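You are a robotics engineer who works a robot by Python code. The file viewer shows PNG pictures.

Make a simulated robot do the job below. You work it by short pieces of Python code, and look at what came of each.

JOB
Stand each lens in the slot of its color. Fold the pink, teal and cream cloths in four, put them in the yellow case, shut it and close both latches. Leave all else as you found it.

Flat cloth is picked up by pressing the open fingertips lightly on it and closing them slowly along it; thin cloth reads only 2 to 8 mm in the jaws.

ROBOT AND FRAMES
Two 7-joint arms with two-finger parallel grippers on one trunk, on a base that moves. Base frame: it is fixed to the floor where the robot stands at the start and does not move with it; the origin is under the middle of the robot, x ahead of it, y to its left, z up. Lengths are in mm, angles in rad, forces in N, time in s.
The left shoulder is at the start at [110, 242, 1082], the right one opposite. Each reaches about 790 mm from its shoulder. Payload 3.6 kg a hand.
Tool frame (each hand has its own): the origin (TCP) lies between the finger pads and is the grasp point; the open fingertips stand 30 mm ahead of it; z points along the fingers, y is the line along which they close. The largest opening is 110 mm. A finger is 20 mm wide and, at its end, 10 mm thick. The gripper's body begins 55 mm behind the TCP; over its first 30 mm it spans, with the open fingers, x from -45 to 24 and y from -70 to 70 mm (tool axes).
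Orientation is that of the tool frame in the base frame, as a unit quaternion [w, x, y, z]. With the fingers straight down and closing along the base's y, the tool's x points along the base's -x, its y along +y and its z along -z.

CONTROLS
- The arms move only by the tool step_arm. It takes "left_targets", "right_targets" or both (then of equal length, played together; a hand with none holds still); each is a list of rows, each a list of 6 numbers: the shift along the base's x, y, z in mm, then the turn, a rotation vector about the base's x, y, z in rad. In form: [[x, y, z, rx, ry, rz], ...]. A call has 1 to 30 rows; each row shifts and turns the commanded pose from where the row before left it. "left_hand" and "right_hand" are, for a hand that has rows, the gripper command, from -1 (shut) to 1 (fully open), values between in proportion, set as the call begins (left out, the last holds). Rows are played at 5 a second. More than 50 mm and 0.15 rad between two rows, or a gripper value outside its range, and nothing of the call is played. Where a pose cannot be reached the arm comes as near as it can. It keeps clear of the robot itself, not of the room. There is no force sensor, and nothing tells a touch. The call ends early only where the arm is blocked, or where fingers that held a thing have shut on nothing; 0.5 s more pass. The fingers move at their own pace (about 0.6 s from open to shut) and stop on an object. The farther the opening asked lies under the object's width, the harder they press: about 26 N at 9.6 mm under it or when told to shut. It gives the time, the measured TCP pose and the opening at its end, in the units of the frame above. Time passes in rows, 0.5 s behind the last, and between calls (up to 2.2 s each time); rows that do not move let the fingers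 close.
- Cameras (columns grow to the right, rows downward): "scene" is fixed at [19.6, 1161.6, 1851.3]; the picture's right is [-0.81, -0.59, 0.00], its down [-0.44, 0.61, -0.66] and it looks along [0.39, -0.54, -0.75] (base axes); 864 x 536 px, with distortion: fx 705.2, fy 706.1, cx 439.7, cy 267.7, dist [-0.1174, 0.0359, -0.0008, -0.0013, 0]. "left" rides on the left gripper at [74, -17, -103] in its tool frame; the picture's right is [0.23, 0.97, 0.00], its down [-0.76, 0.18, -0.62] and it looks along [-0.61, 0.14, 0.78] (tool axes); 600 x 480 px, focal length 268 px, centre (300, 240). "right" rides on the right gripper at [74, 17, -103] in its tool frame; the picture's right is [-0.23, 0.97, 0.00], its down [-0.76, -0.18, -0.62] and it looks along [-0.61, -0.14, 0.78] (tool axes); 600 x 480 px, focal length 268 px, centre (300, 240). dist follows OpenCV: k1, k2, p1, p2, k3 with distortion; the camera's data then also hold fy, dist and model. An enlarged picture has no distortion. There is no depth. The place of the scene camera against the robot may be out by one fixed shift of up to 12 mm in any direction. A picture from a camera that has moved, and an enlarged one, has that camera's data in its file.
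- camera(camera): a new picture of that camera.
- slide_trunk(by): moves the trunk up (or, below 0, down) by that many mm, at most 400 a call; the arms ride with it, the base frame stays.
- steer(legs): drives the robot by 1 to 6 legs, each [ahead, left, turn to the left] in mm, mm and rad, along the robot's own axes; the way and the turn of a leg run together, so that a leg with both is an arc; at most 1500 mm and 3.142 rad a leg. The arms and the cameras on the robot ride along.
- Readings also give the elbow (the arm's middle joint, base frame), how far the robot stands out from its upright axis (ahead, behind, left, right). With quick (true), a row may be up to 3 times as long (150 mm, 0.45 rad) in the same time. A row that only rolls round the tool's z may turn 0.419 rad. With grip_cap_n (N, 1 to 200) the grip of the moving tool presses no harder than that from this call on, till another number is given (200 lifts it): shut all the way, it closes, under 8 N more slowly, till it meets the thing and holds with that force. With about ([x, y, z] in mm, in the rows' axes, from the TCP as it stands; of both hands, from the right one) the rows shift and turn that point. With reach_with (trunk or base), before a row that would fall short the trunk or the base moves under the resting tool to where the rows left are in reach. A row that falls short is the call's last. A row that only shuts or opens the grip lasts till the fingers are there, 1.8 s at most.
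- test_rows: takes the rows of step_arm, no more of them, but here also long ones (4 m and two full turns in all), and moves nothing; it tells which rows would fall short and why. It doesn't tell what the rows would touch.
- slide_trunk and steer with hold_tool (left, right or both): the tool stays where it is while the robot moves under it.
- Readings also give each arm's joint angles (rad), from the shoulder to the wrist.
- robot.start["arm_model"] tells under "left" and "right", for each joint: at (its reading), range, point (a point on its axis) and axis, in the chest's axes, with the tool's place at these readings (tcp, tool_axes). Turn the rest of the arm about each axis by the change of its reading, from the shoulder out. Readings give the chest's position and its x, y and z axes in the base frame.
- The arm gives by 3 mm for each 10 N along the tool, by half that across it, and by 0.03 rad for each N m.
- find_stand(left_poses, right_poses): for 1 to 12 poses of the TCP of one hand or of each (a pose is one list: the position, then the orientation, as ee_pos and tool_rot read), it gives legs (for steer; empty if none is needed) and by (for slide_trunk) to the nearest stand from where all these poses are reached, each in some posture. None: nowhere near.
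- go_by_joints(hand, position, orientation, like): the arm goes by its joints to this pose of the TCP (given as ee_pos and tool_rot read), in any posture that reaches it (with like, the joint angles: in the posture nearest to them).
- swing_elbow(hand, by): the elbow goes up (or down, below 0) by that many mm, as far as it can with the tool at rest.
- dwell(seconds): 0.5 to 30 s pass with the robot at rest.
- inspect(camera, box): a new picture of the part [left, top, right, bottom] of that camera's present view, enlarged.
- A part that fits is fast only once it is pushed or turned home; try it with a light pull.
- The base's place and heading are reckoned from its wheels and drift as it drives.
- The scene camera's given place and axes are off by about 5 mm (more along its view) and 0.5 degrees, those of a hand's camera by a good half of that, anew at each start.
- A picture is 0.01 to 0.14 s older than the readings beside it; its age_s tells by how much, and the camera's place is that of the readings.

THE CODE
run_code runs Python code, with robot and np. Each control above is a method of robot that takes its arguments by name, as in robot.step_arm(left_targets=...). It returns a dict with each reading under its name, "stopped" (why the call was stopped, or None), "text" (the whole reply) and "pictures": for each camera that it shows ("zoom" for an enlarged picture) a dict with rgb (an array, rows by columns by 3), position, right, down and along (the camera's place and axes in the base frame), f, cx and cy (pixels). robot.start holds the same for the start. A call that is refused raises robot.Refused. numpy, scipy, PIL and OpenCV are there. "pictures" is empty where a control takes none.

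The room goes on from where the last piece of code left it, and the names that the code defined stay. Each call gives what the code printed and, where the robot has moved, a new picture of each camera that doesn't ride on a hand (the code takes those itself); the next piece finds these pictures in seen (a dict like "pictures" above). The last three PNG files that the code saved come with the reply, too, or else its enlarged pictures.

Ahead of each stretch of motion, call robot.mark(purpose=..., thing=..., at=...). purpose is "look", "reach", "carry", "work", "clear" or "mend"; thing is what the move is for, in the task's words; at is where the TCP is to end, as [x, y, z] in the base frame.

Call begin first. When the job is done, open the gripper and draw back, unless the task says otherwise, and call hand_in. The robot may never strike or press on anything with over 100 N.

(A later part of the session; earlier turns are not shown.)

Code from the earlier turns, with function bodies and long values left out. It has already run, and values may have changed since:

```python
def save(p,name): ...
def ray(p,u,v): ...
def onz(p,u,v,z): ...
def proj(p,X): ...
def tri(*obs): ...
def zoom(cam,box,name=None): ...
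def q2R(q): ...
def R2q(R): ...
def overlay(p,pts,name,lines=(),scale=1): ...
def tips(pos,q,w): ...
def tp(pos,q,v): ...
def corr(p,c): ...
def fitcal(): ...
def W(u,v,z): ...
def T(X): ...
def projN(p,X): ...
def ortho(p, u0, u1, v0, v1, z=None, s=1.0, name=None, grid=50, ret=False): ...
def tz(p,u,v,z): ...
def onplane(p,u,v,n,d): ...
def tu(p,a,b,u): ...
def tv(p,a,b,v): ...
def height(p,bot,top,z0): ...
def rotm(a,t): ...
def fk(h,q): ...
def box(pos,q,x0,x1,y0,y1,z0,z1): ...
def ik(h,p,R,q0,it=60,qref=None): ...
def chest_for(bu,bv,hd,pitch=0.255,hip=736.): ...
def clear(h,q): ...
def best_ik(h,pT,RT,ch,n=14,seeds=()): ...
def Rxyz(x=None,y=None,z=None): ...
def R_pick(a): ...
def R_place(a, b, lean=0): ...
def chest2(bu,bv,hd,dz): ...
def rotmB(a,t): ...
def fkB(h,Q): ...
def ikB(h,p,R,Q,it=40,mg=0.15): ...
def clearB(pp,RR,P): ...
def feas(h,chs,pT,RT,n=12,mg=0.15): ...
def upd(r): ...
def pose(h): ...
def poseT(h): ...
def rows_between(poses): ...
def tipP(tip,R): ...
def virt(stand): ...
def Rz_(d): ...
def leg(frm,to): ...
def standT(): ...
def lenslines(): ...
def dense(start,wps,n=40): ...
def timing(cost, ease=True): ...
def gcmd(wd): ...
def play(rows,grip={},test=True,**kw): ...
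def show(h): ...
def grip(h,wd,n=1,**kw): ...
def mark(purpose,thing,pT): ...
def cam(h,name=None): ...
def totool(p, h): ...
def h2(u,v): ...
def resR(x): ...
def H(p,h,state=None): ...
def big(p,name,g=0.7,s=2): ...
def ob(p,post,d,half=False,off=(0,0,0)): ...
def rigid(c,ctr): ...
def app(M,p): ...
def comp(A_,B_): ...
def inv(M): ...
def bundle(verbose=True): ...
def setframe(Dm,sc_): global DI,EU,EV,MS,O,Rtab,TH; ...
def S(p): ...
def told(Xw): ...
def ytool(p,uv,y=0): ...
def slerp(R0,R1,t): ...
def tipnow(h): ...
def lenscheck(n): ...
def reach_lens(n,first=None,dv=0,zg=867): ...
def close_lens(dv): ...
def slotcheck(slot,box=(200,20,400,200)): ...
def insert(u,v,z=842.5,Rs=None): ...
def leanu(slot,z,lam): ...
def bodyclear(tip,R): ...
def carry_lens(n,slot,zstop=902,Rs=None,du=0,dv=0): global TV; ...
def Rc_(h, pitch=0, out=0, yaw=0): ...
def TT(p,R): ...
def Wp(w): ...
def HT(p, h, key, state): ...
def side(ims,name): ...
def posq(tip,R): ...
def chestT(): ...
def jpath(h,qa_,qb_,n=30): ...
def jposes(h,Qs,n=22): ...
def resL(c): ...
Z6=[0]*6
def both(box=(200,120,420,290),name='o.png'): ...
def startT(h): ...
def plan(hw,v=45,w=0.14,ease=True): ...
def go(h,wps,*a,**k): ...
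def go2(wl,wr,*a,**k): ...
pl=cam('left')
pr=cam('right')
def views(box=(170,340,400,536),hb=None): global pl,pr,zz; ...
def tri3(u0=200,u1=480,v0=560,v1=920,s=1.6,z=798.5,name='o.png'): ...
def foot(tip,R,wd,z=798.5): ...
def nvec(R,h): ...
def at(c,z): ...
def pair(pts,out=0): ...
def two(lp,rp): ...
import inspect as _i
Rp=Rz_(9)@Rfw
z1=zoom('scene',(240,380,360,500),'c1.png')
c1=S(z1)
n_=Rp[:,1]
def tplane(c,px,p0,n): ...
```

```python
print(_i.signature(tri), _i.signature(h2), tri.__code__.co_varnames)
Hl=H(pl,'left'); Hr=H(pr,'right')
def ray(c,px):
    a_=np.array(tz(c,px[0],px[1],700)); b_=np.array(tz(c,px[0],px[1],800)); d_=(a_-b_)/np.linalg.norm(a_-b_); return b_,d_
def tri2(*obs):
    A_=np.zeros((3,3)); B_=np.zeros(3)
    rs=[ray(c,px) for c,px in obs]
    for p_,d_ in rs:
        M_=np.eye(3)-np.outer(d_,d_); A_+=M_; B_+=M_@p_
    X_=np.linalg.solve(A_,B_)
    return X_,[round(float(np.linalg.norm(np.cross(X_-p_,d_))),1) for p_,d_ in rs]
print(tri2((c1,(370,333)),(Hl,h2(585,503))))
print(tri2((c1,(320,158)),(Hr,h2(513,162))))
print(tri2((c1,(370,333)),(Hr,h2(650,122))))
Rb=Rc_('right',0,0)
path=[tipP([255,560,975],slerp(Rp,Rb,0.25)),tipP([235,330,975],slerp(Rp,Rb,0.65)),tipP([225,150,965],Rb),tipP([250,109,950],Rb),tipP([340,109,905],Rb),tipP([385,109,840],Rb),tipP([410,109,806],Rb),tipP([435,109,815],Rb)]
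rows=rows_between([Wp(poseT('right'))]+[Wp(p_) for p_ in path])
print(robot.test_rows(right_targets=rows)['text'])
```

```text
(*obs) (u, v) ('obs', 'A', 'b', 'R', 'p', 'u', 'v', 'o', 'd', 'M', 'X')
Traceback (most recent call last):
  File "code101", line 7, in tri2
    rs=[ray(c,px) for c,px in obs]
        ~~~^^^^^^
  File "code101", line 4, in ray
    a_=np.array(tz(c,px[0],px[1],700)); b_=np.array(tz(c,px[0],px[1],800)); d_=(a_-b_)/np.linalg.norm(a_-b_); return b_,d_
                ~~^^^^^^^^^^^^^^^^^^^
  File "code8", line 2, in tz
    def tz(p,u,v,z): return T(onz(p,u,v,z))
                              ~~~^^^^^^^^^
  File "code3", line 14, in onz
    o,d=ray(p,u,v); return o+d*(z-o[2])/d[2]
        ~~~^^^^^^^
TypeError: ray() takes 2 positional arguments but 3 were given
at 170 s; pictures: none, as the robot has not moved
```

```python
import cv2
sc=cam('scene')
print({k:(v if k!='rgb' else None) for k,v in S(sc).items()})
print({k:(v if k!='rgb' else None) for k,v in c1.items()})
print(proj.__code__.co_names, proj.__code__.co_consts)
def ray(p,u,v):
    fx=p['f']; fy=p.get('fy') or fx
    x=(u-p['cx'])/fx; y=(v-p['cy'])/fy
    if p.get('dist') is not None:
        K=np.array([[fx,0,p['cx']],[0,fy,p['cy']],[0,0,1.]])
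        x,y=cv2.undistortPoints(np.array([[[u,v]]],float),K,np.array(p['dist'],float))[0,0]
    d=np.array(p['right'])*x+np.array(p['down'])*y+np.array(p['along'])
    return np.array(p['position'],float),d/np.linalg.norm(d)
for c_ in (S(sc),c1,Hl,Hr):
    X_=tz(c_,100,400,800); print(X_,proj(c_,W(*X_)))
print(tplane(c1,(370,333),[262,692,965],n_))
```

```text
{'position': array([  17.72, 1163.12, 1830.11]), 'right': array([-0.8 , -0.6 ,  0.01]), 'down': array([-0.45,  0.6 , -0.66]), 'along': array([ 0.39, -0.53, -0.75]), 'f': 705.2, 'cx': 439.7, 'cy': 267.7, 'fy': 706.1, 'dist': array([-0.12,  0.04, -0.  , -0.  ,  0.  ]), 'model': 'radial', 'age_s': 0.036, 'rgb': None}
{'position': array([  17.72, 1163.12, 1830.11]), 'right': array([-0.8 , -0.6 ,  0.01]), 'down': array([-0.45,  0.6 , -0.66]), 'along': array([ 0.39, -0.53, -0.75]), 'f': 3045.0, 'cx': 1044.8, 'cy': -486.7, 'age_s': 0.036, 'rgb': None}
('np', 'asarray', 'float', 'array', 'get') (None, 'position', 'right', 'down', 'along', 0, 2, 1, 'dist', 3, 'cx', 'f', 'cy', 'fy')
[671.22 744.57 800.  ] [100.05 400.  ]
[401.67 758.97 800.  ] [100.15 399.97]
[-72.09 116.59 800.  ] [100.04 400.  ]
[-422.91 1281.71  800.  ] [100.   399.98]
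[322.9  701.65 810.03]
at 170 s; pictures: none, as the robot has not moved
```

```python
def tri2(*obs):
    A_=np.zeros((3,3)); B_=np.zeros(3); rs=[]
    for c_,px in obs:
        a_=np.array(tz(c_,px[0],px[1],700)); b_=np.array(tz(c_,px[0],px[1],800)); rs.append((b_,(a_-b_)/np.linalg.norm(a_-b_)))
    for p_,d_ in rs:
        M_=np.eye(3)-np.outer(d_,d_); A_+=M_; B_+=M_@p_
    X_=np.linalg.solve(A_,B_)
    return X_,[round(float(np.linalg.norm(np.cross(X_-p_,d_))),1) for p_,d_ in rs]
print(tri2((c1,(370,333)),(Hl,h2(585,503))))
print(tri2((c1,(320,158)),(Hr,h2(513,162))))
print(tri2((c1,(370,333)),(Hr,h2(650,122))))
Rb=Rc_('right',0,0)
path=[tipP([255,560,975],slerp(Rp,Rb,0.25)),tipP([235,330,975],slerp(Rp,Rb,0.65)),tipP([225,150,965],Rb),tipP([250,109,950],Rb),tipP([340,109,905],Rb),tipP([385,109,840],Rb),tipP([410,109,806],Rb),tipP([435,109,815],Rb)]
rows=rows_between([Wp(poseT('right'))]+[Wp(p_) for p_ in path])
print(robot.test_rows(right_targets=rows)['text'])
```

```text
(array([303.37, 718.  , 854.86]), [1.1, 1.1])
(array([315.43, 704.39, 945.2 ]), [0.5, 0.5])
(array([318.38, 678.89, 798.32]), [20.6, 20.6])
every row is in reach
at 170 s; pictures: scene
```

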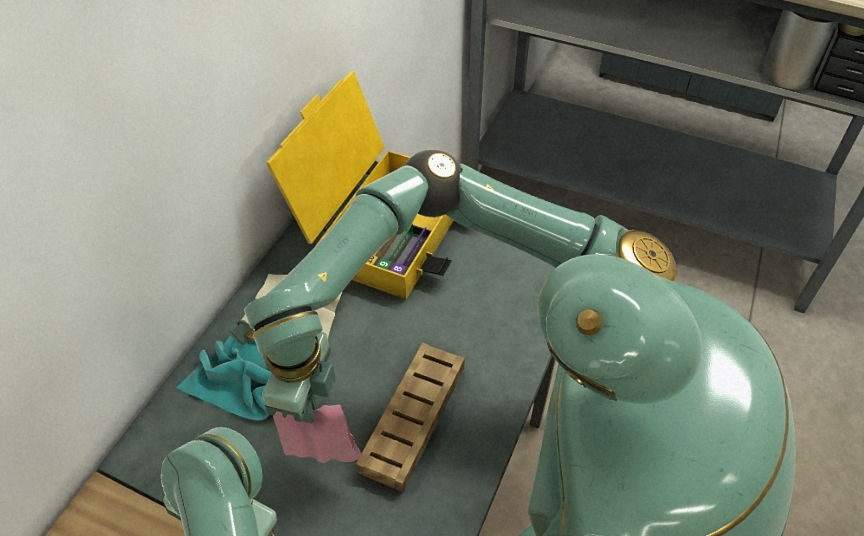

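```python
ss=S(cam('scene'))
print('shelf leg',tz(ss,800,308,0), 'top edge', [tv(ss,860,18,v_) for v_ in (-30,-60)], 'mid', tv(ss,860,115,-40))
mark('carry','pink cloth',tipP([410,101,806],Rb)[0])
go('right',[tipP([255,560,980],slerp(Rp,Rb,0.25)),tipP([235,330,980],slerp(Rp,Rb,0.68)),tipP([230,200,975],Rb)],v=40)
views((330,130,500,270))
big(pr,'r.png',0.8)
```

```text
shelf leg [-659.09 -739.41    0.  ] top edge [array([-297.71,  -30.  , 1337.  ]), array([-303.24,  -60.  , 1323.53])] mid [-363.87  -40.   1175.68]
right t 173.5 tcp [ 230.2  199.4 1004.6] tip [230.1 199.4 974.6] w 4.1 q [ 2.47  1.5  -1.87  1.97 -2.3   2.39  1.28] elbow [  -9.   62. 1104.] chest z 1086.5
   err [ 0.2 -0.6 -0.4] [0.02 0.16 0.38]
at 174 s; pictures: scene, o.png, f1.png, r.png
```

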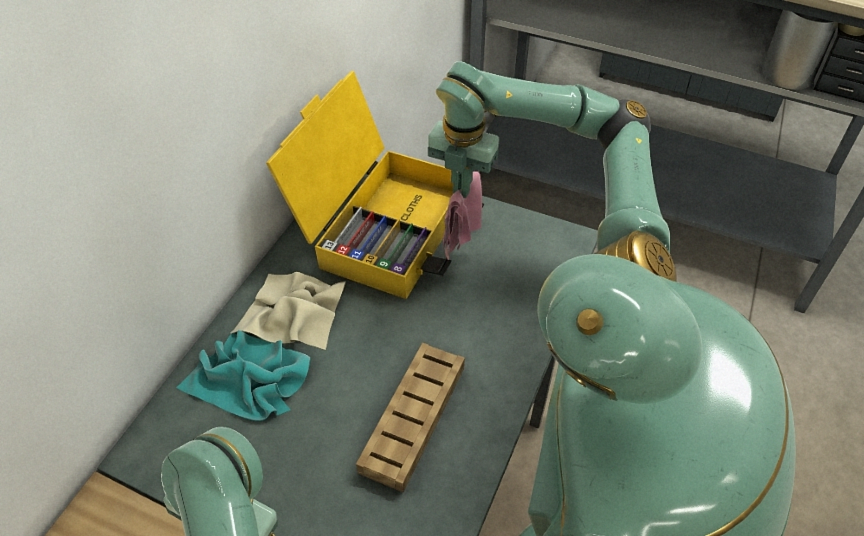

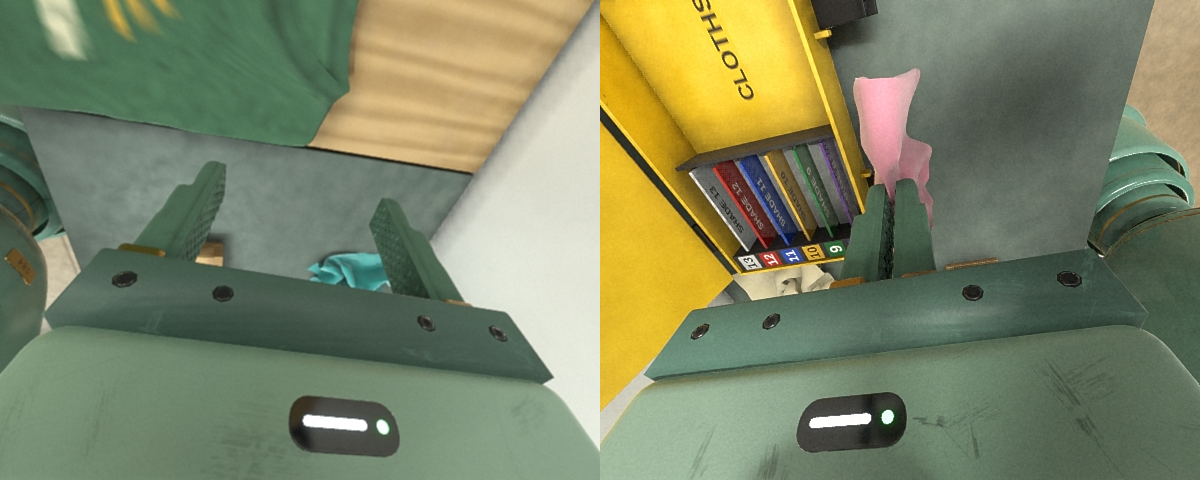

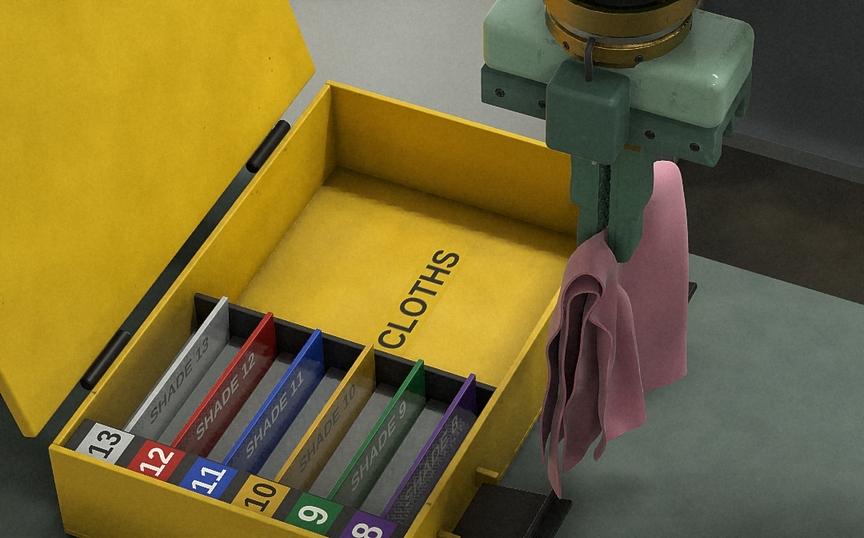

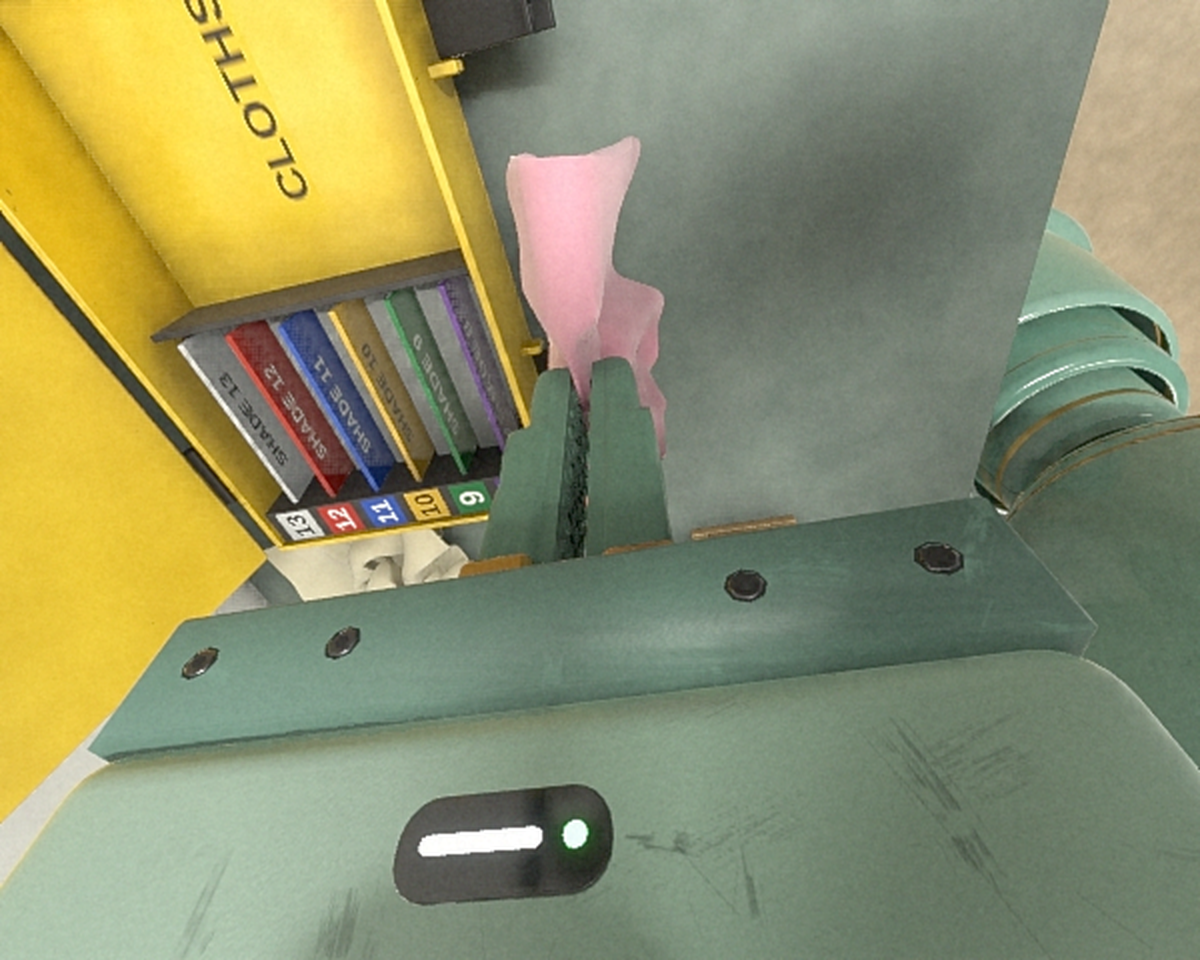

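```python
go('right',[tipP([245,120,968],Rb),tipP([290,104,960],Rb),tipP([330,104,928],Rb),tipP([365,104,882],Rb),tipP([388,104,848],Rb),tipP([398,104,832],Rb)],v=20)
views((330,130,500,270))
big(pr,'r.png',0.8)
```

```text
right t 177.7 tcp [398.3 103.7 862.5] tip [398.2 103.6 832.5] w 4.1 q [ 1.94  1.07 -1.89  0.98 -1.92  1.7   1.07] elbow [ 112.  128. 1092.] chest z 1086.8
   err [ 0.3 -0.3  0.5] [-0.16  0.02 -0.03]
at 178 s; pictures: scene, o.png, f1.png, r.png
```

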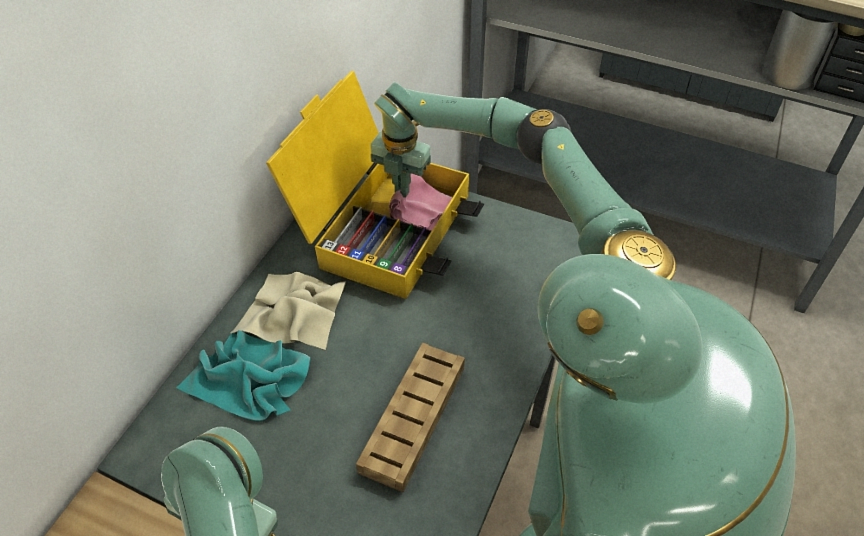

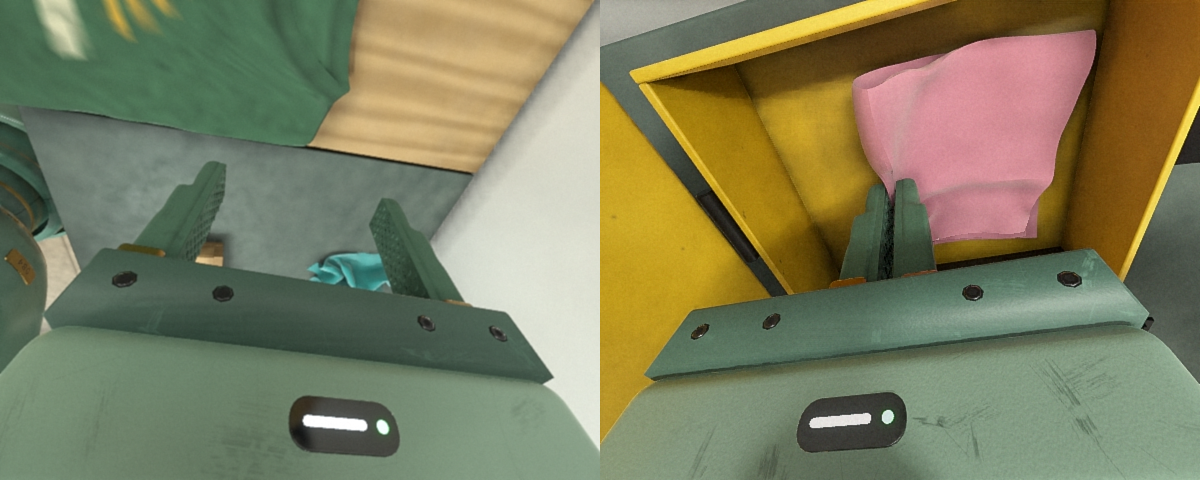

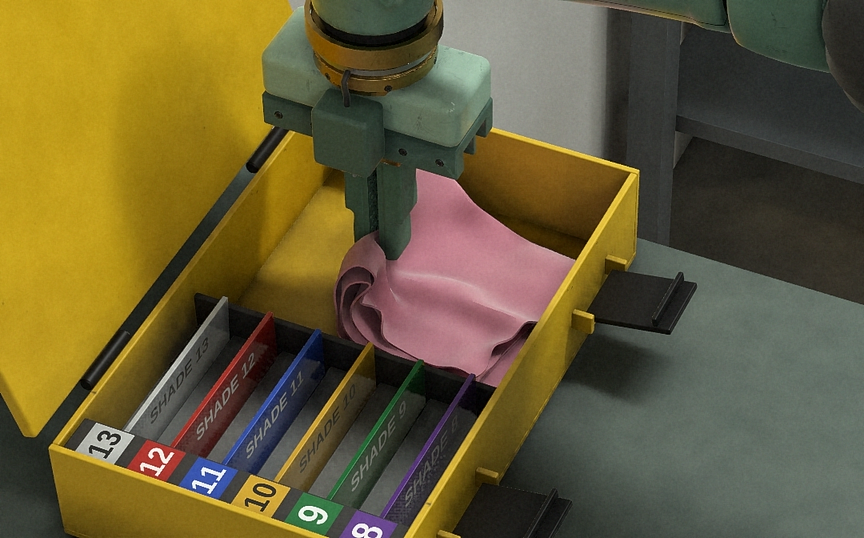

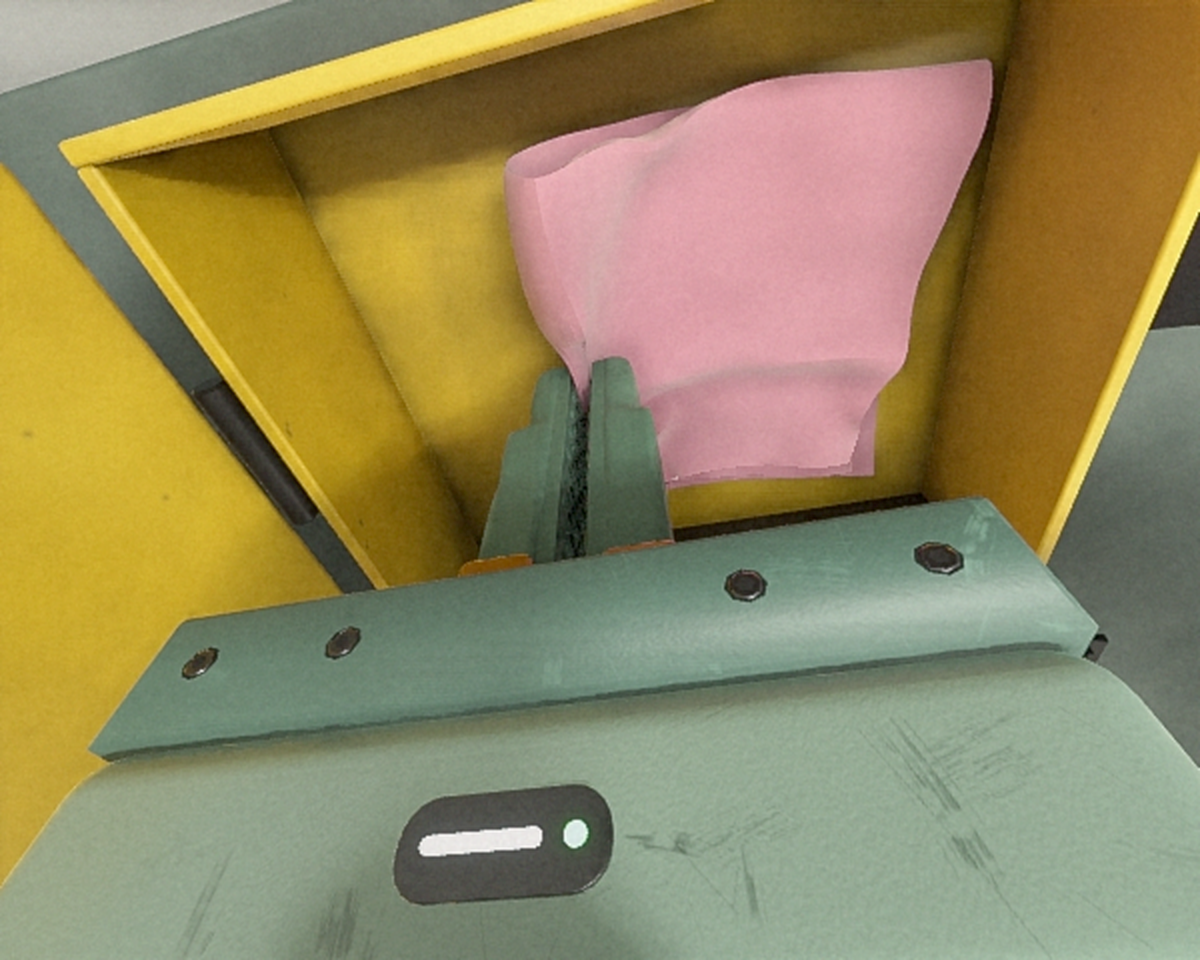

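```python
go('right',[tipP([408,104,820],Rb),tipP([414,104,812],Rb)],v=12)
mark('clear','pink cloth',tipP([414,104,812],Rb)[0])
r_=robot.step_arm(right_targets=[Z6],right_hand=gcmd(36),grip_cap_n=200); upd(r_); show('right')
views((330,130,500,270))
big(pr,'r.png',0.8)
```

```text
right t 178.7 tcp [414.9 104.5 843.6] tip [414.9 104.4 813.6] w 4.3 q [ 1.86  0.99 -1.87  0.82 -1.87  1.66  1.02] elbow [ 132.  147. 1081.] chest z 1086.9
   err [0.9 0.5 1.6] [-0.16  0.02 -0.03]
right t 179.4 tcp [414.6 104.4 842. ] tip [414.6 104.3 812. ] w 36.5 q [ 1.86  0.99 -1.87  0.83 -1.87  1.66  1.02] elbow [ 132.  146. 1080.] chest z 1086.7
at 179 s; pictures: scene, o.png, f1.png, r.png
```

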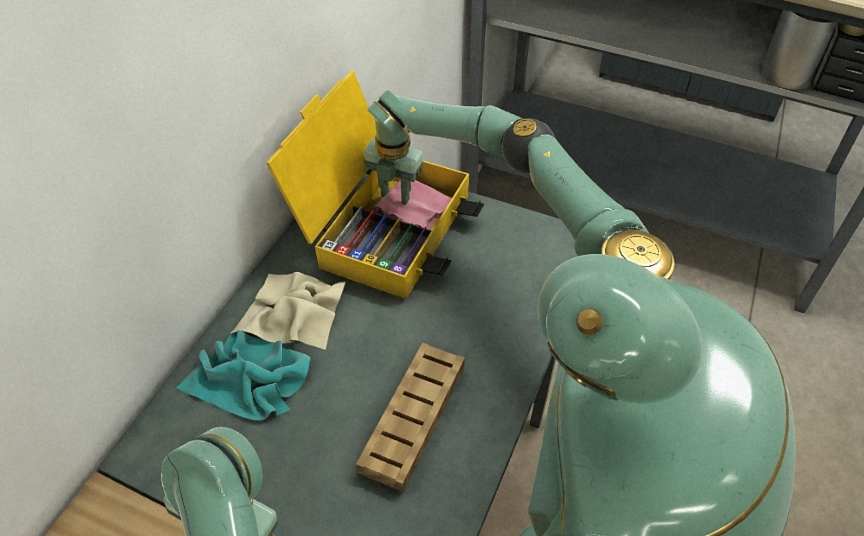

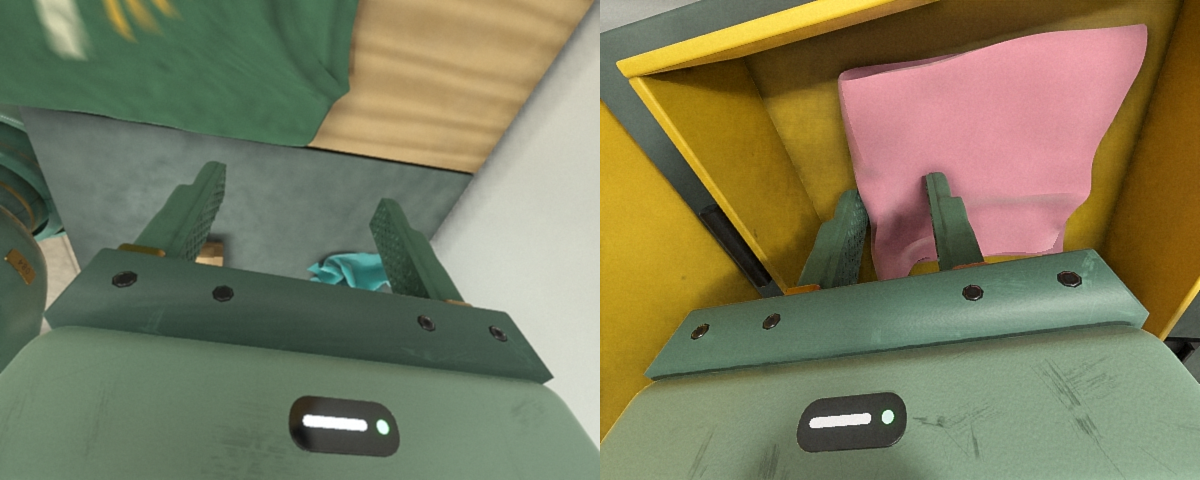

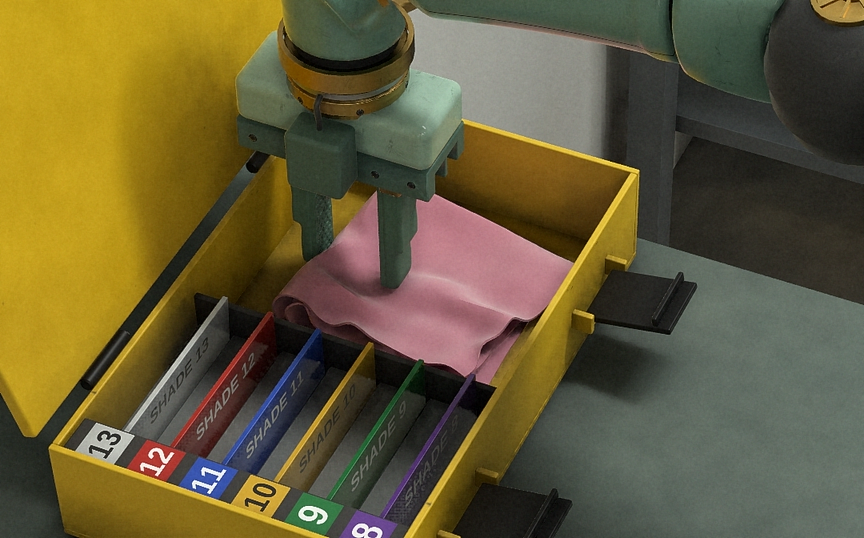

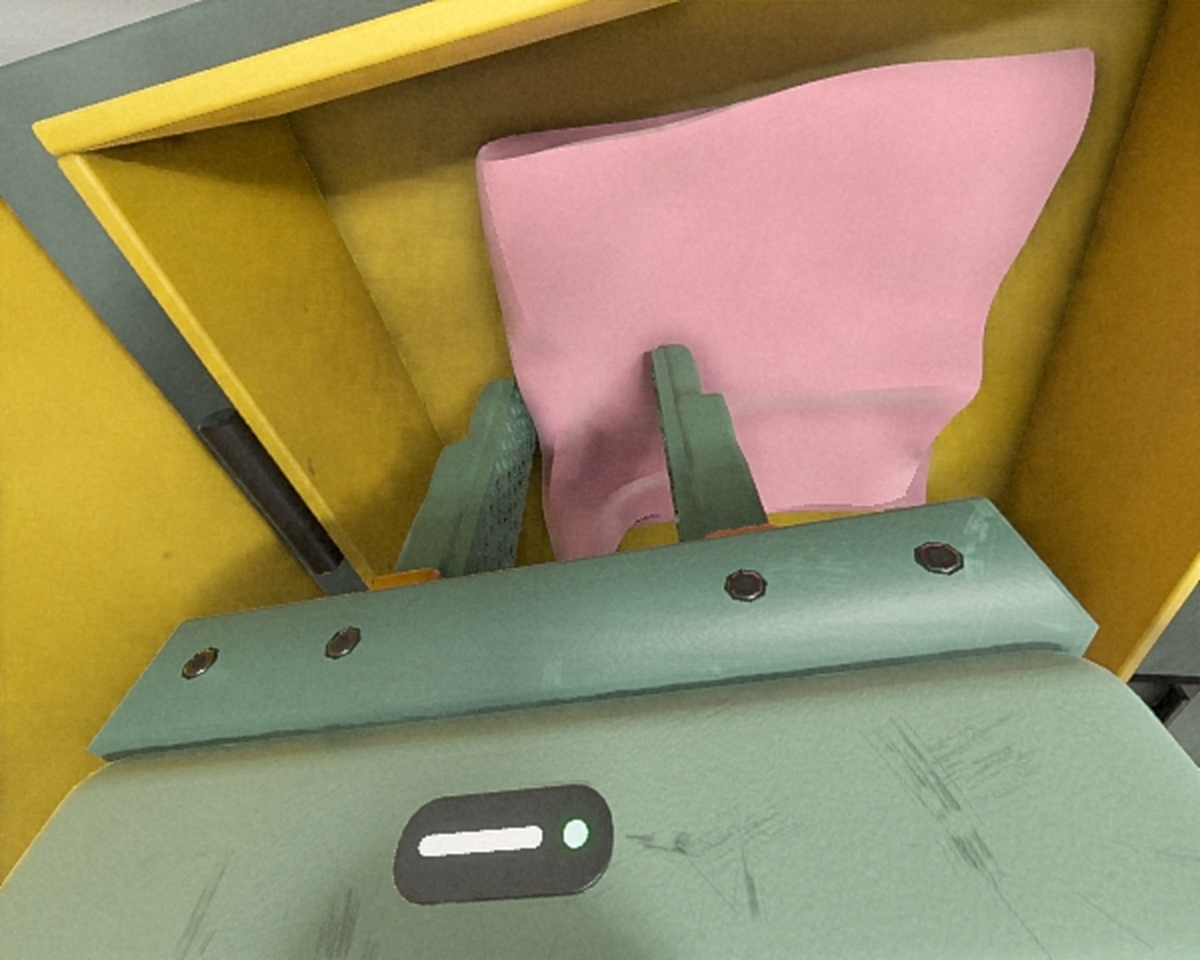

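```python
mark('clear','pink cloth',tipP([350,130,930],Rb)[0])
go('right',[tipP([412,104,850],Rb),tipP([385,110,900],Rb),tipP([350,130,930],Rb)],v=35)
views((370,160,480,250))
big(pr,'r.png',0.8)
ortho(H(pr,'right'),270,490,10,230,z=810,s=3.5,name='m.png',grid=20)
```

```text
right t 181.1 tcp [350.  129.3 959.1] tip [350.  129.5 929.1] w 36.5 q [ 2.31  1.24 -2.01  1.34 -2.08  1.99  1.13] elbow [  62.   95. 1130.] chest z 1086.4
   err [-0.  -0.7 -0.9] [ 0.32 -0.04 -0.03]
at 181 s; pictures: scene, f1.png, r.png, m.png
```

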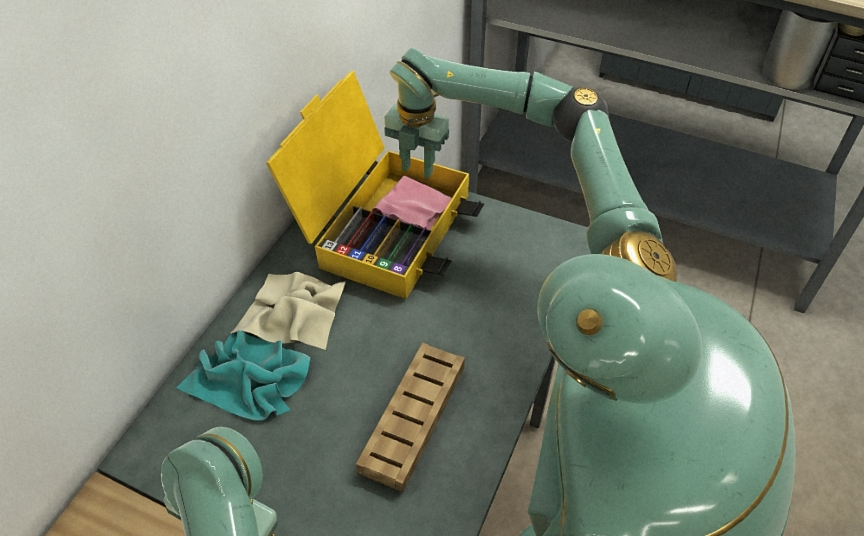

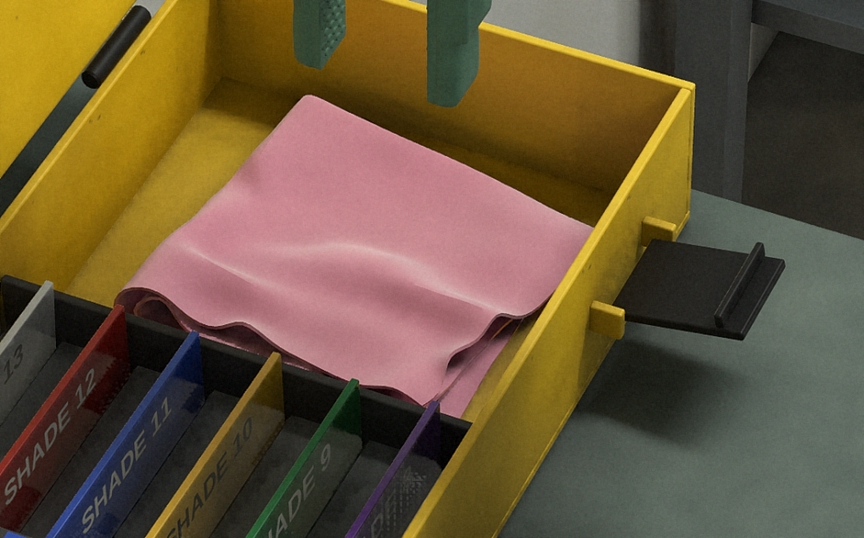

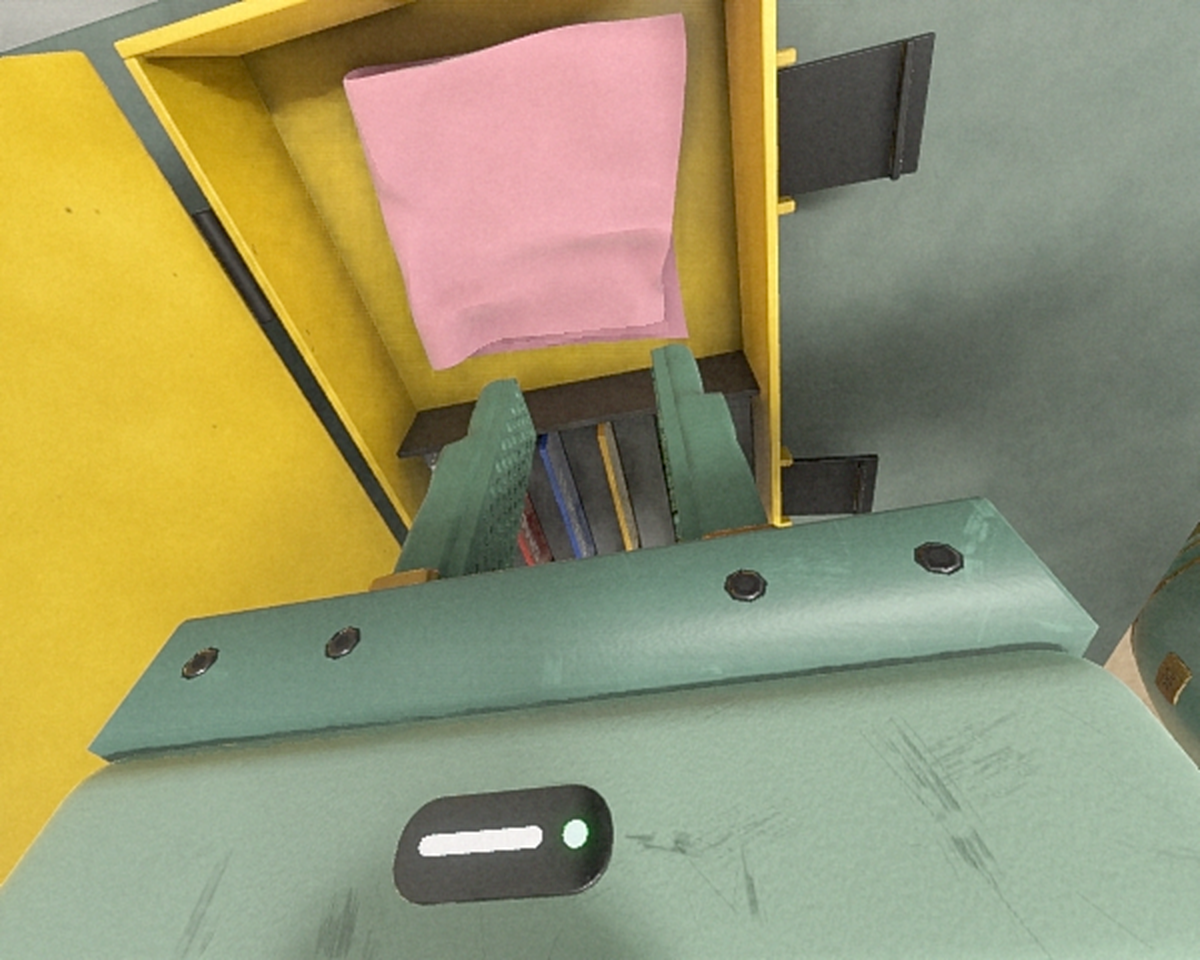

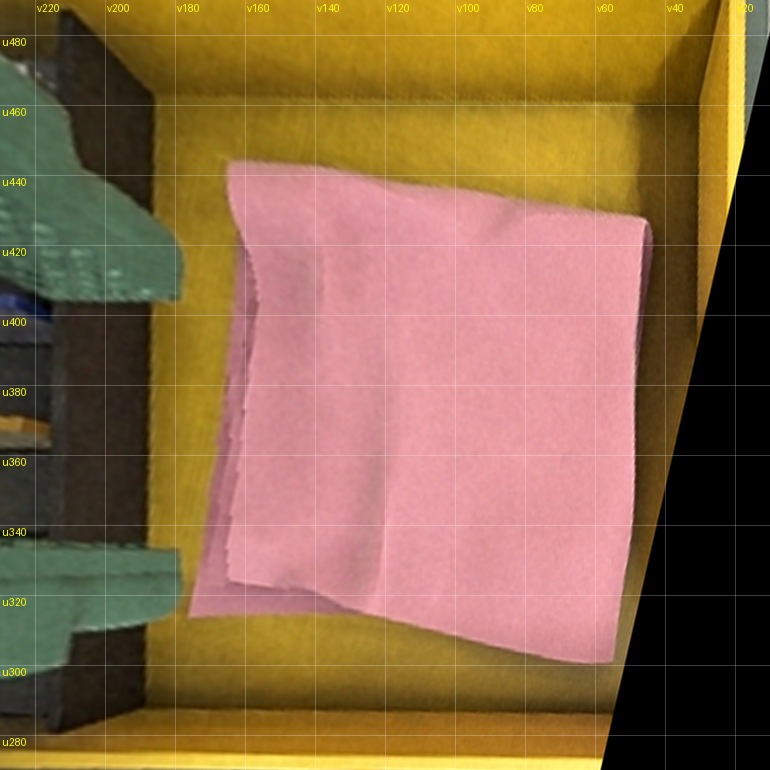

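```python
z1=zoom('scene',(170,320,330,430),'c1.png')
z2=zoom('scene',(220,260,360,360),'c2.png')
z3=zoom('scene',(150,250,380,440))
ortho(S(z3),330,610,320,720,z=803,s=2.8,name='m.png',grid=20)
```

```text
at 181 s; pictures: c1.png, c2.png, m.png
```

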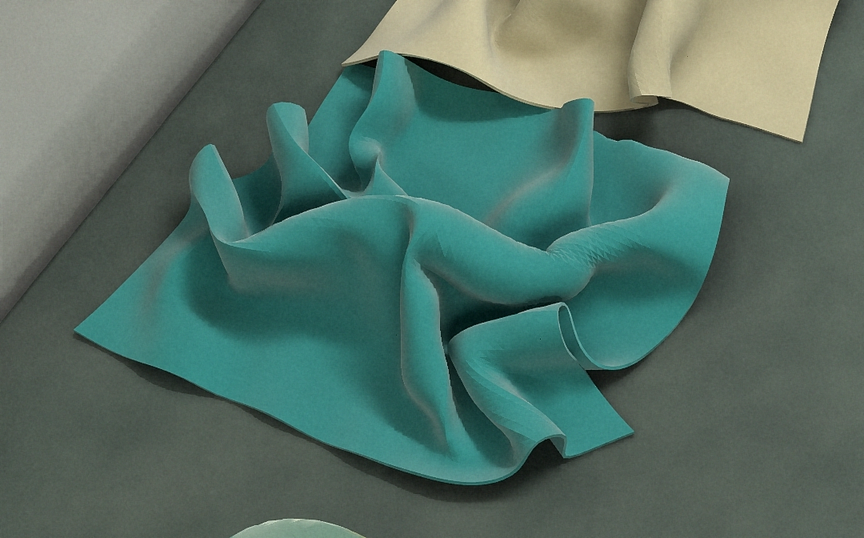

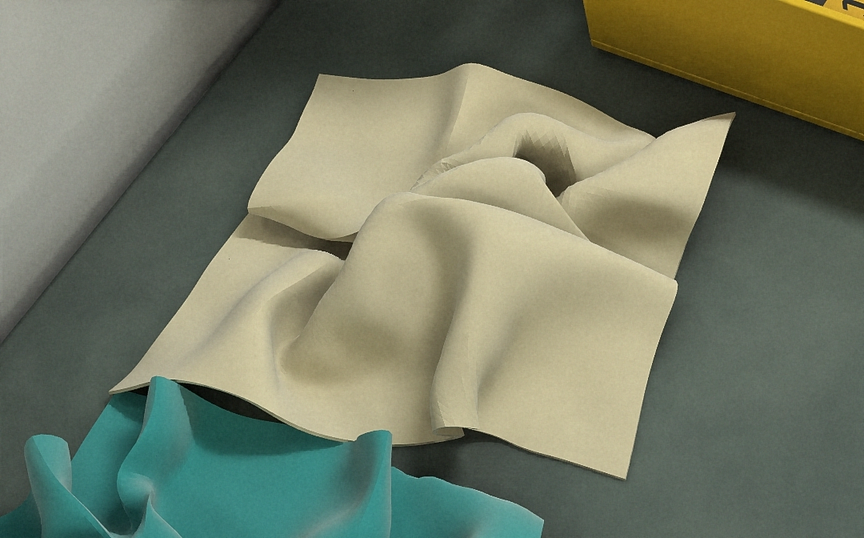

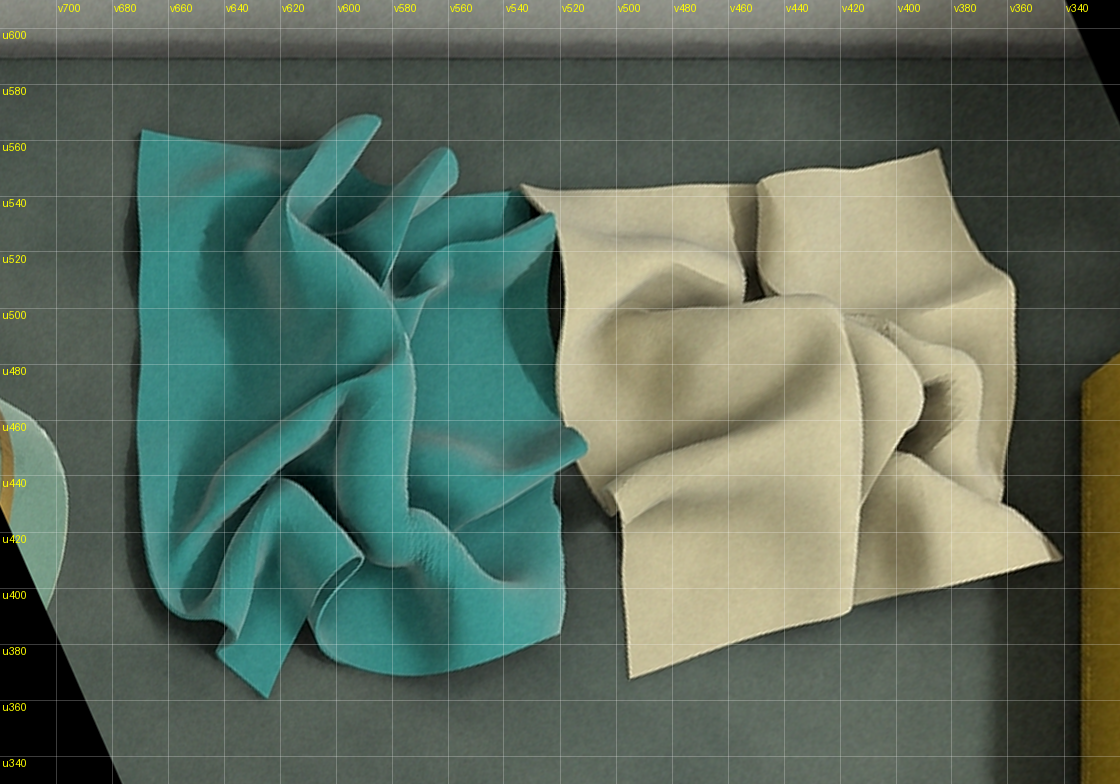

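```python
def tst(h,ps):
    rows=rows_between([Wp(poseT(h))]+[Wp(p_) for p_ in ps])
    return robot.test_rows(**{h+'_targets':rows})['text']
for yw in (0,15,30,45):
    R_=Rc_('left',0,0,yw)
    print(yw,tst('left',[tipP([385,650,890],R_),tipP([388,640,797],R_)]))
for yw in (-135,):
    R_=Rc_('left',0,0,yw)
    print(yw,tst('left',[tipP([300,750,950],Rc_('left',0,0,-70)),tipP([385,650,890],R_),tipP([388,640,797],R_)]))
print(tst('right',[tipP([380,400,930],Rb),tipP([400,490,890],Rb),tipP([408,532,797],Rb)]))
print(T(ss['position']))
```

```text
0 every row is in reach
15 every row is in reach
30 every row is in reach
45 every row is in reach
-135 every row is in reach
every row is in reach
[ -95.48 1067.94 1830.11]
at 181 s; pictures: scene
```

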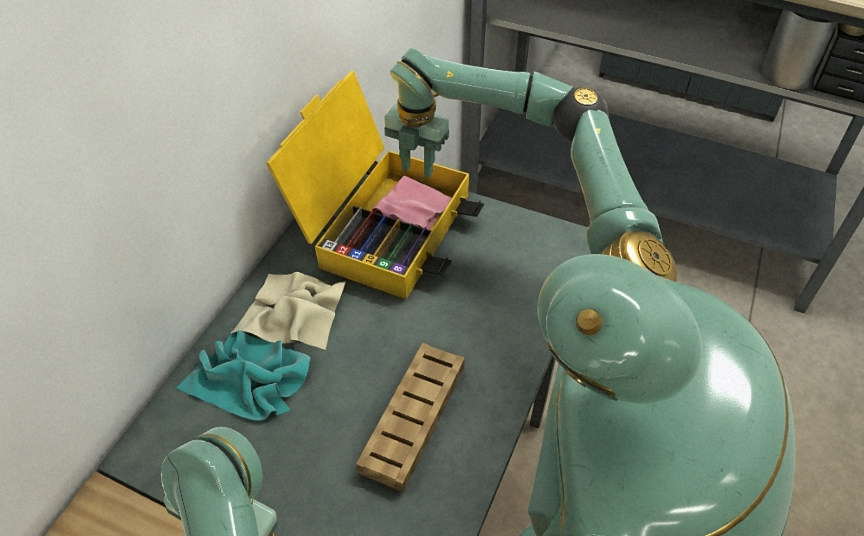

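```python
RL=Rc_('left',0,0,25)
wl=[tipP([290,820,985],Rc_('left',8,0,5)),tipP([350,710,930],Rc_('left',3,0,18)),tipP([380,655,870],RL)]
wr=[tipP([345,260,940],Rb),tipP([375,420,925],Rb),tipP([400,495,880],Rb)]
mark('reach','teal cloth',tipP([388,640,797],RL)[0])
go2(wl,wr,gl=40,gr=48,v=45)
views((170,320,330,430))
big(pl,'l.png',0.8);big(pr,'r.png',0.8)
tri3(330,520,480,700,3,802,'m.png')
```

```text
left t 183.7 tcp [379.7 655.2 900. ] tip [379.6 655.2 870. ] w 40.2 q [ 1.94 -0.08 -1.79  0.83 -1.89  1.79  2.2 ] elbow [ 150.  830. 1110.] chest z 1086.4
   err [-0.3  0.2  0. ] [ 0.14  0.18 -0.02]
right t 183.7 tcp [399.3 496.2 910.6] tip [399.4 496.1 880.6] w 48.3 q [ 1.97  0.49 -1.76  1.31 -1.98  1.8   1.95] elbow [ 205.  281. 1119.] chest z 1086.4
   err [-0.7  1.2  0.6] [-0.18 -0.14 -0.03]
at 184 s; pictures: scene, l.png, r.png, m.png
```

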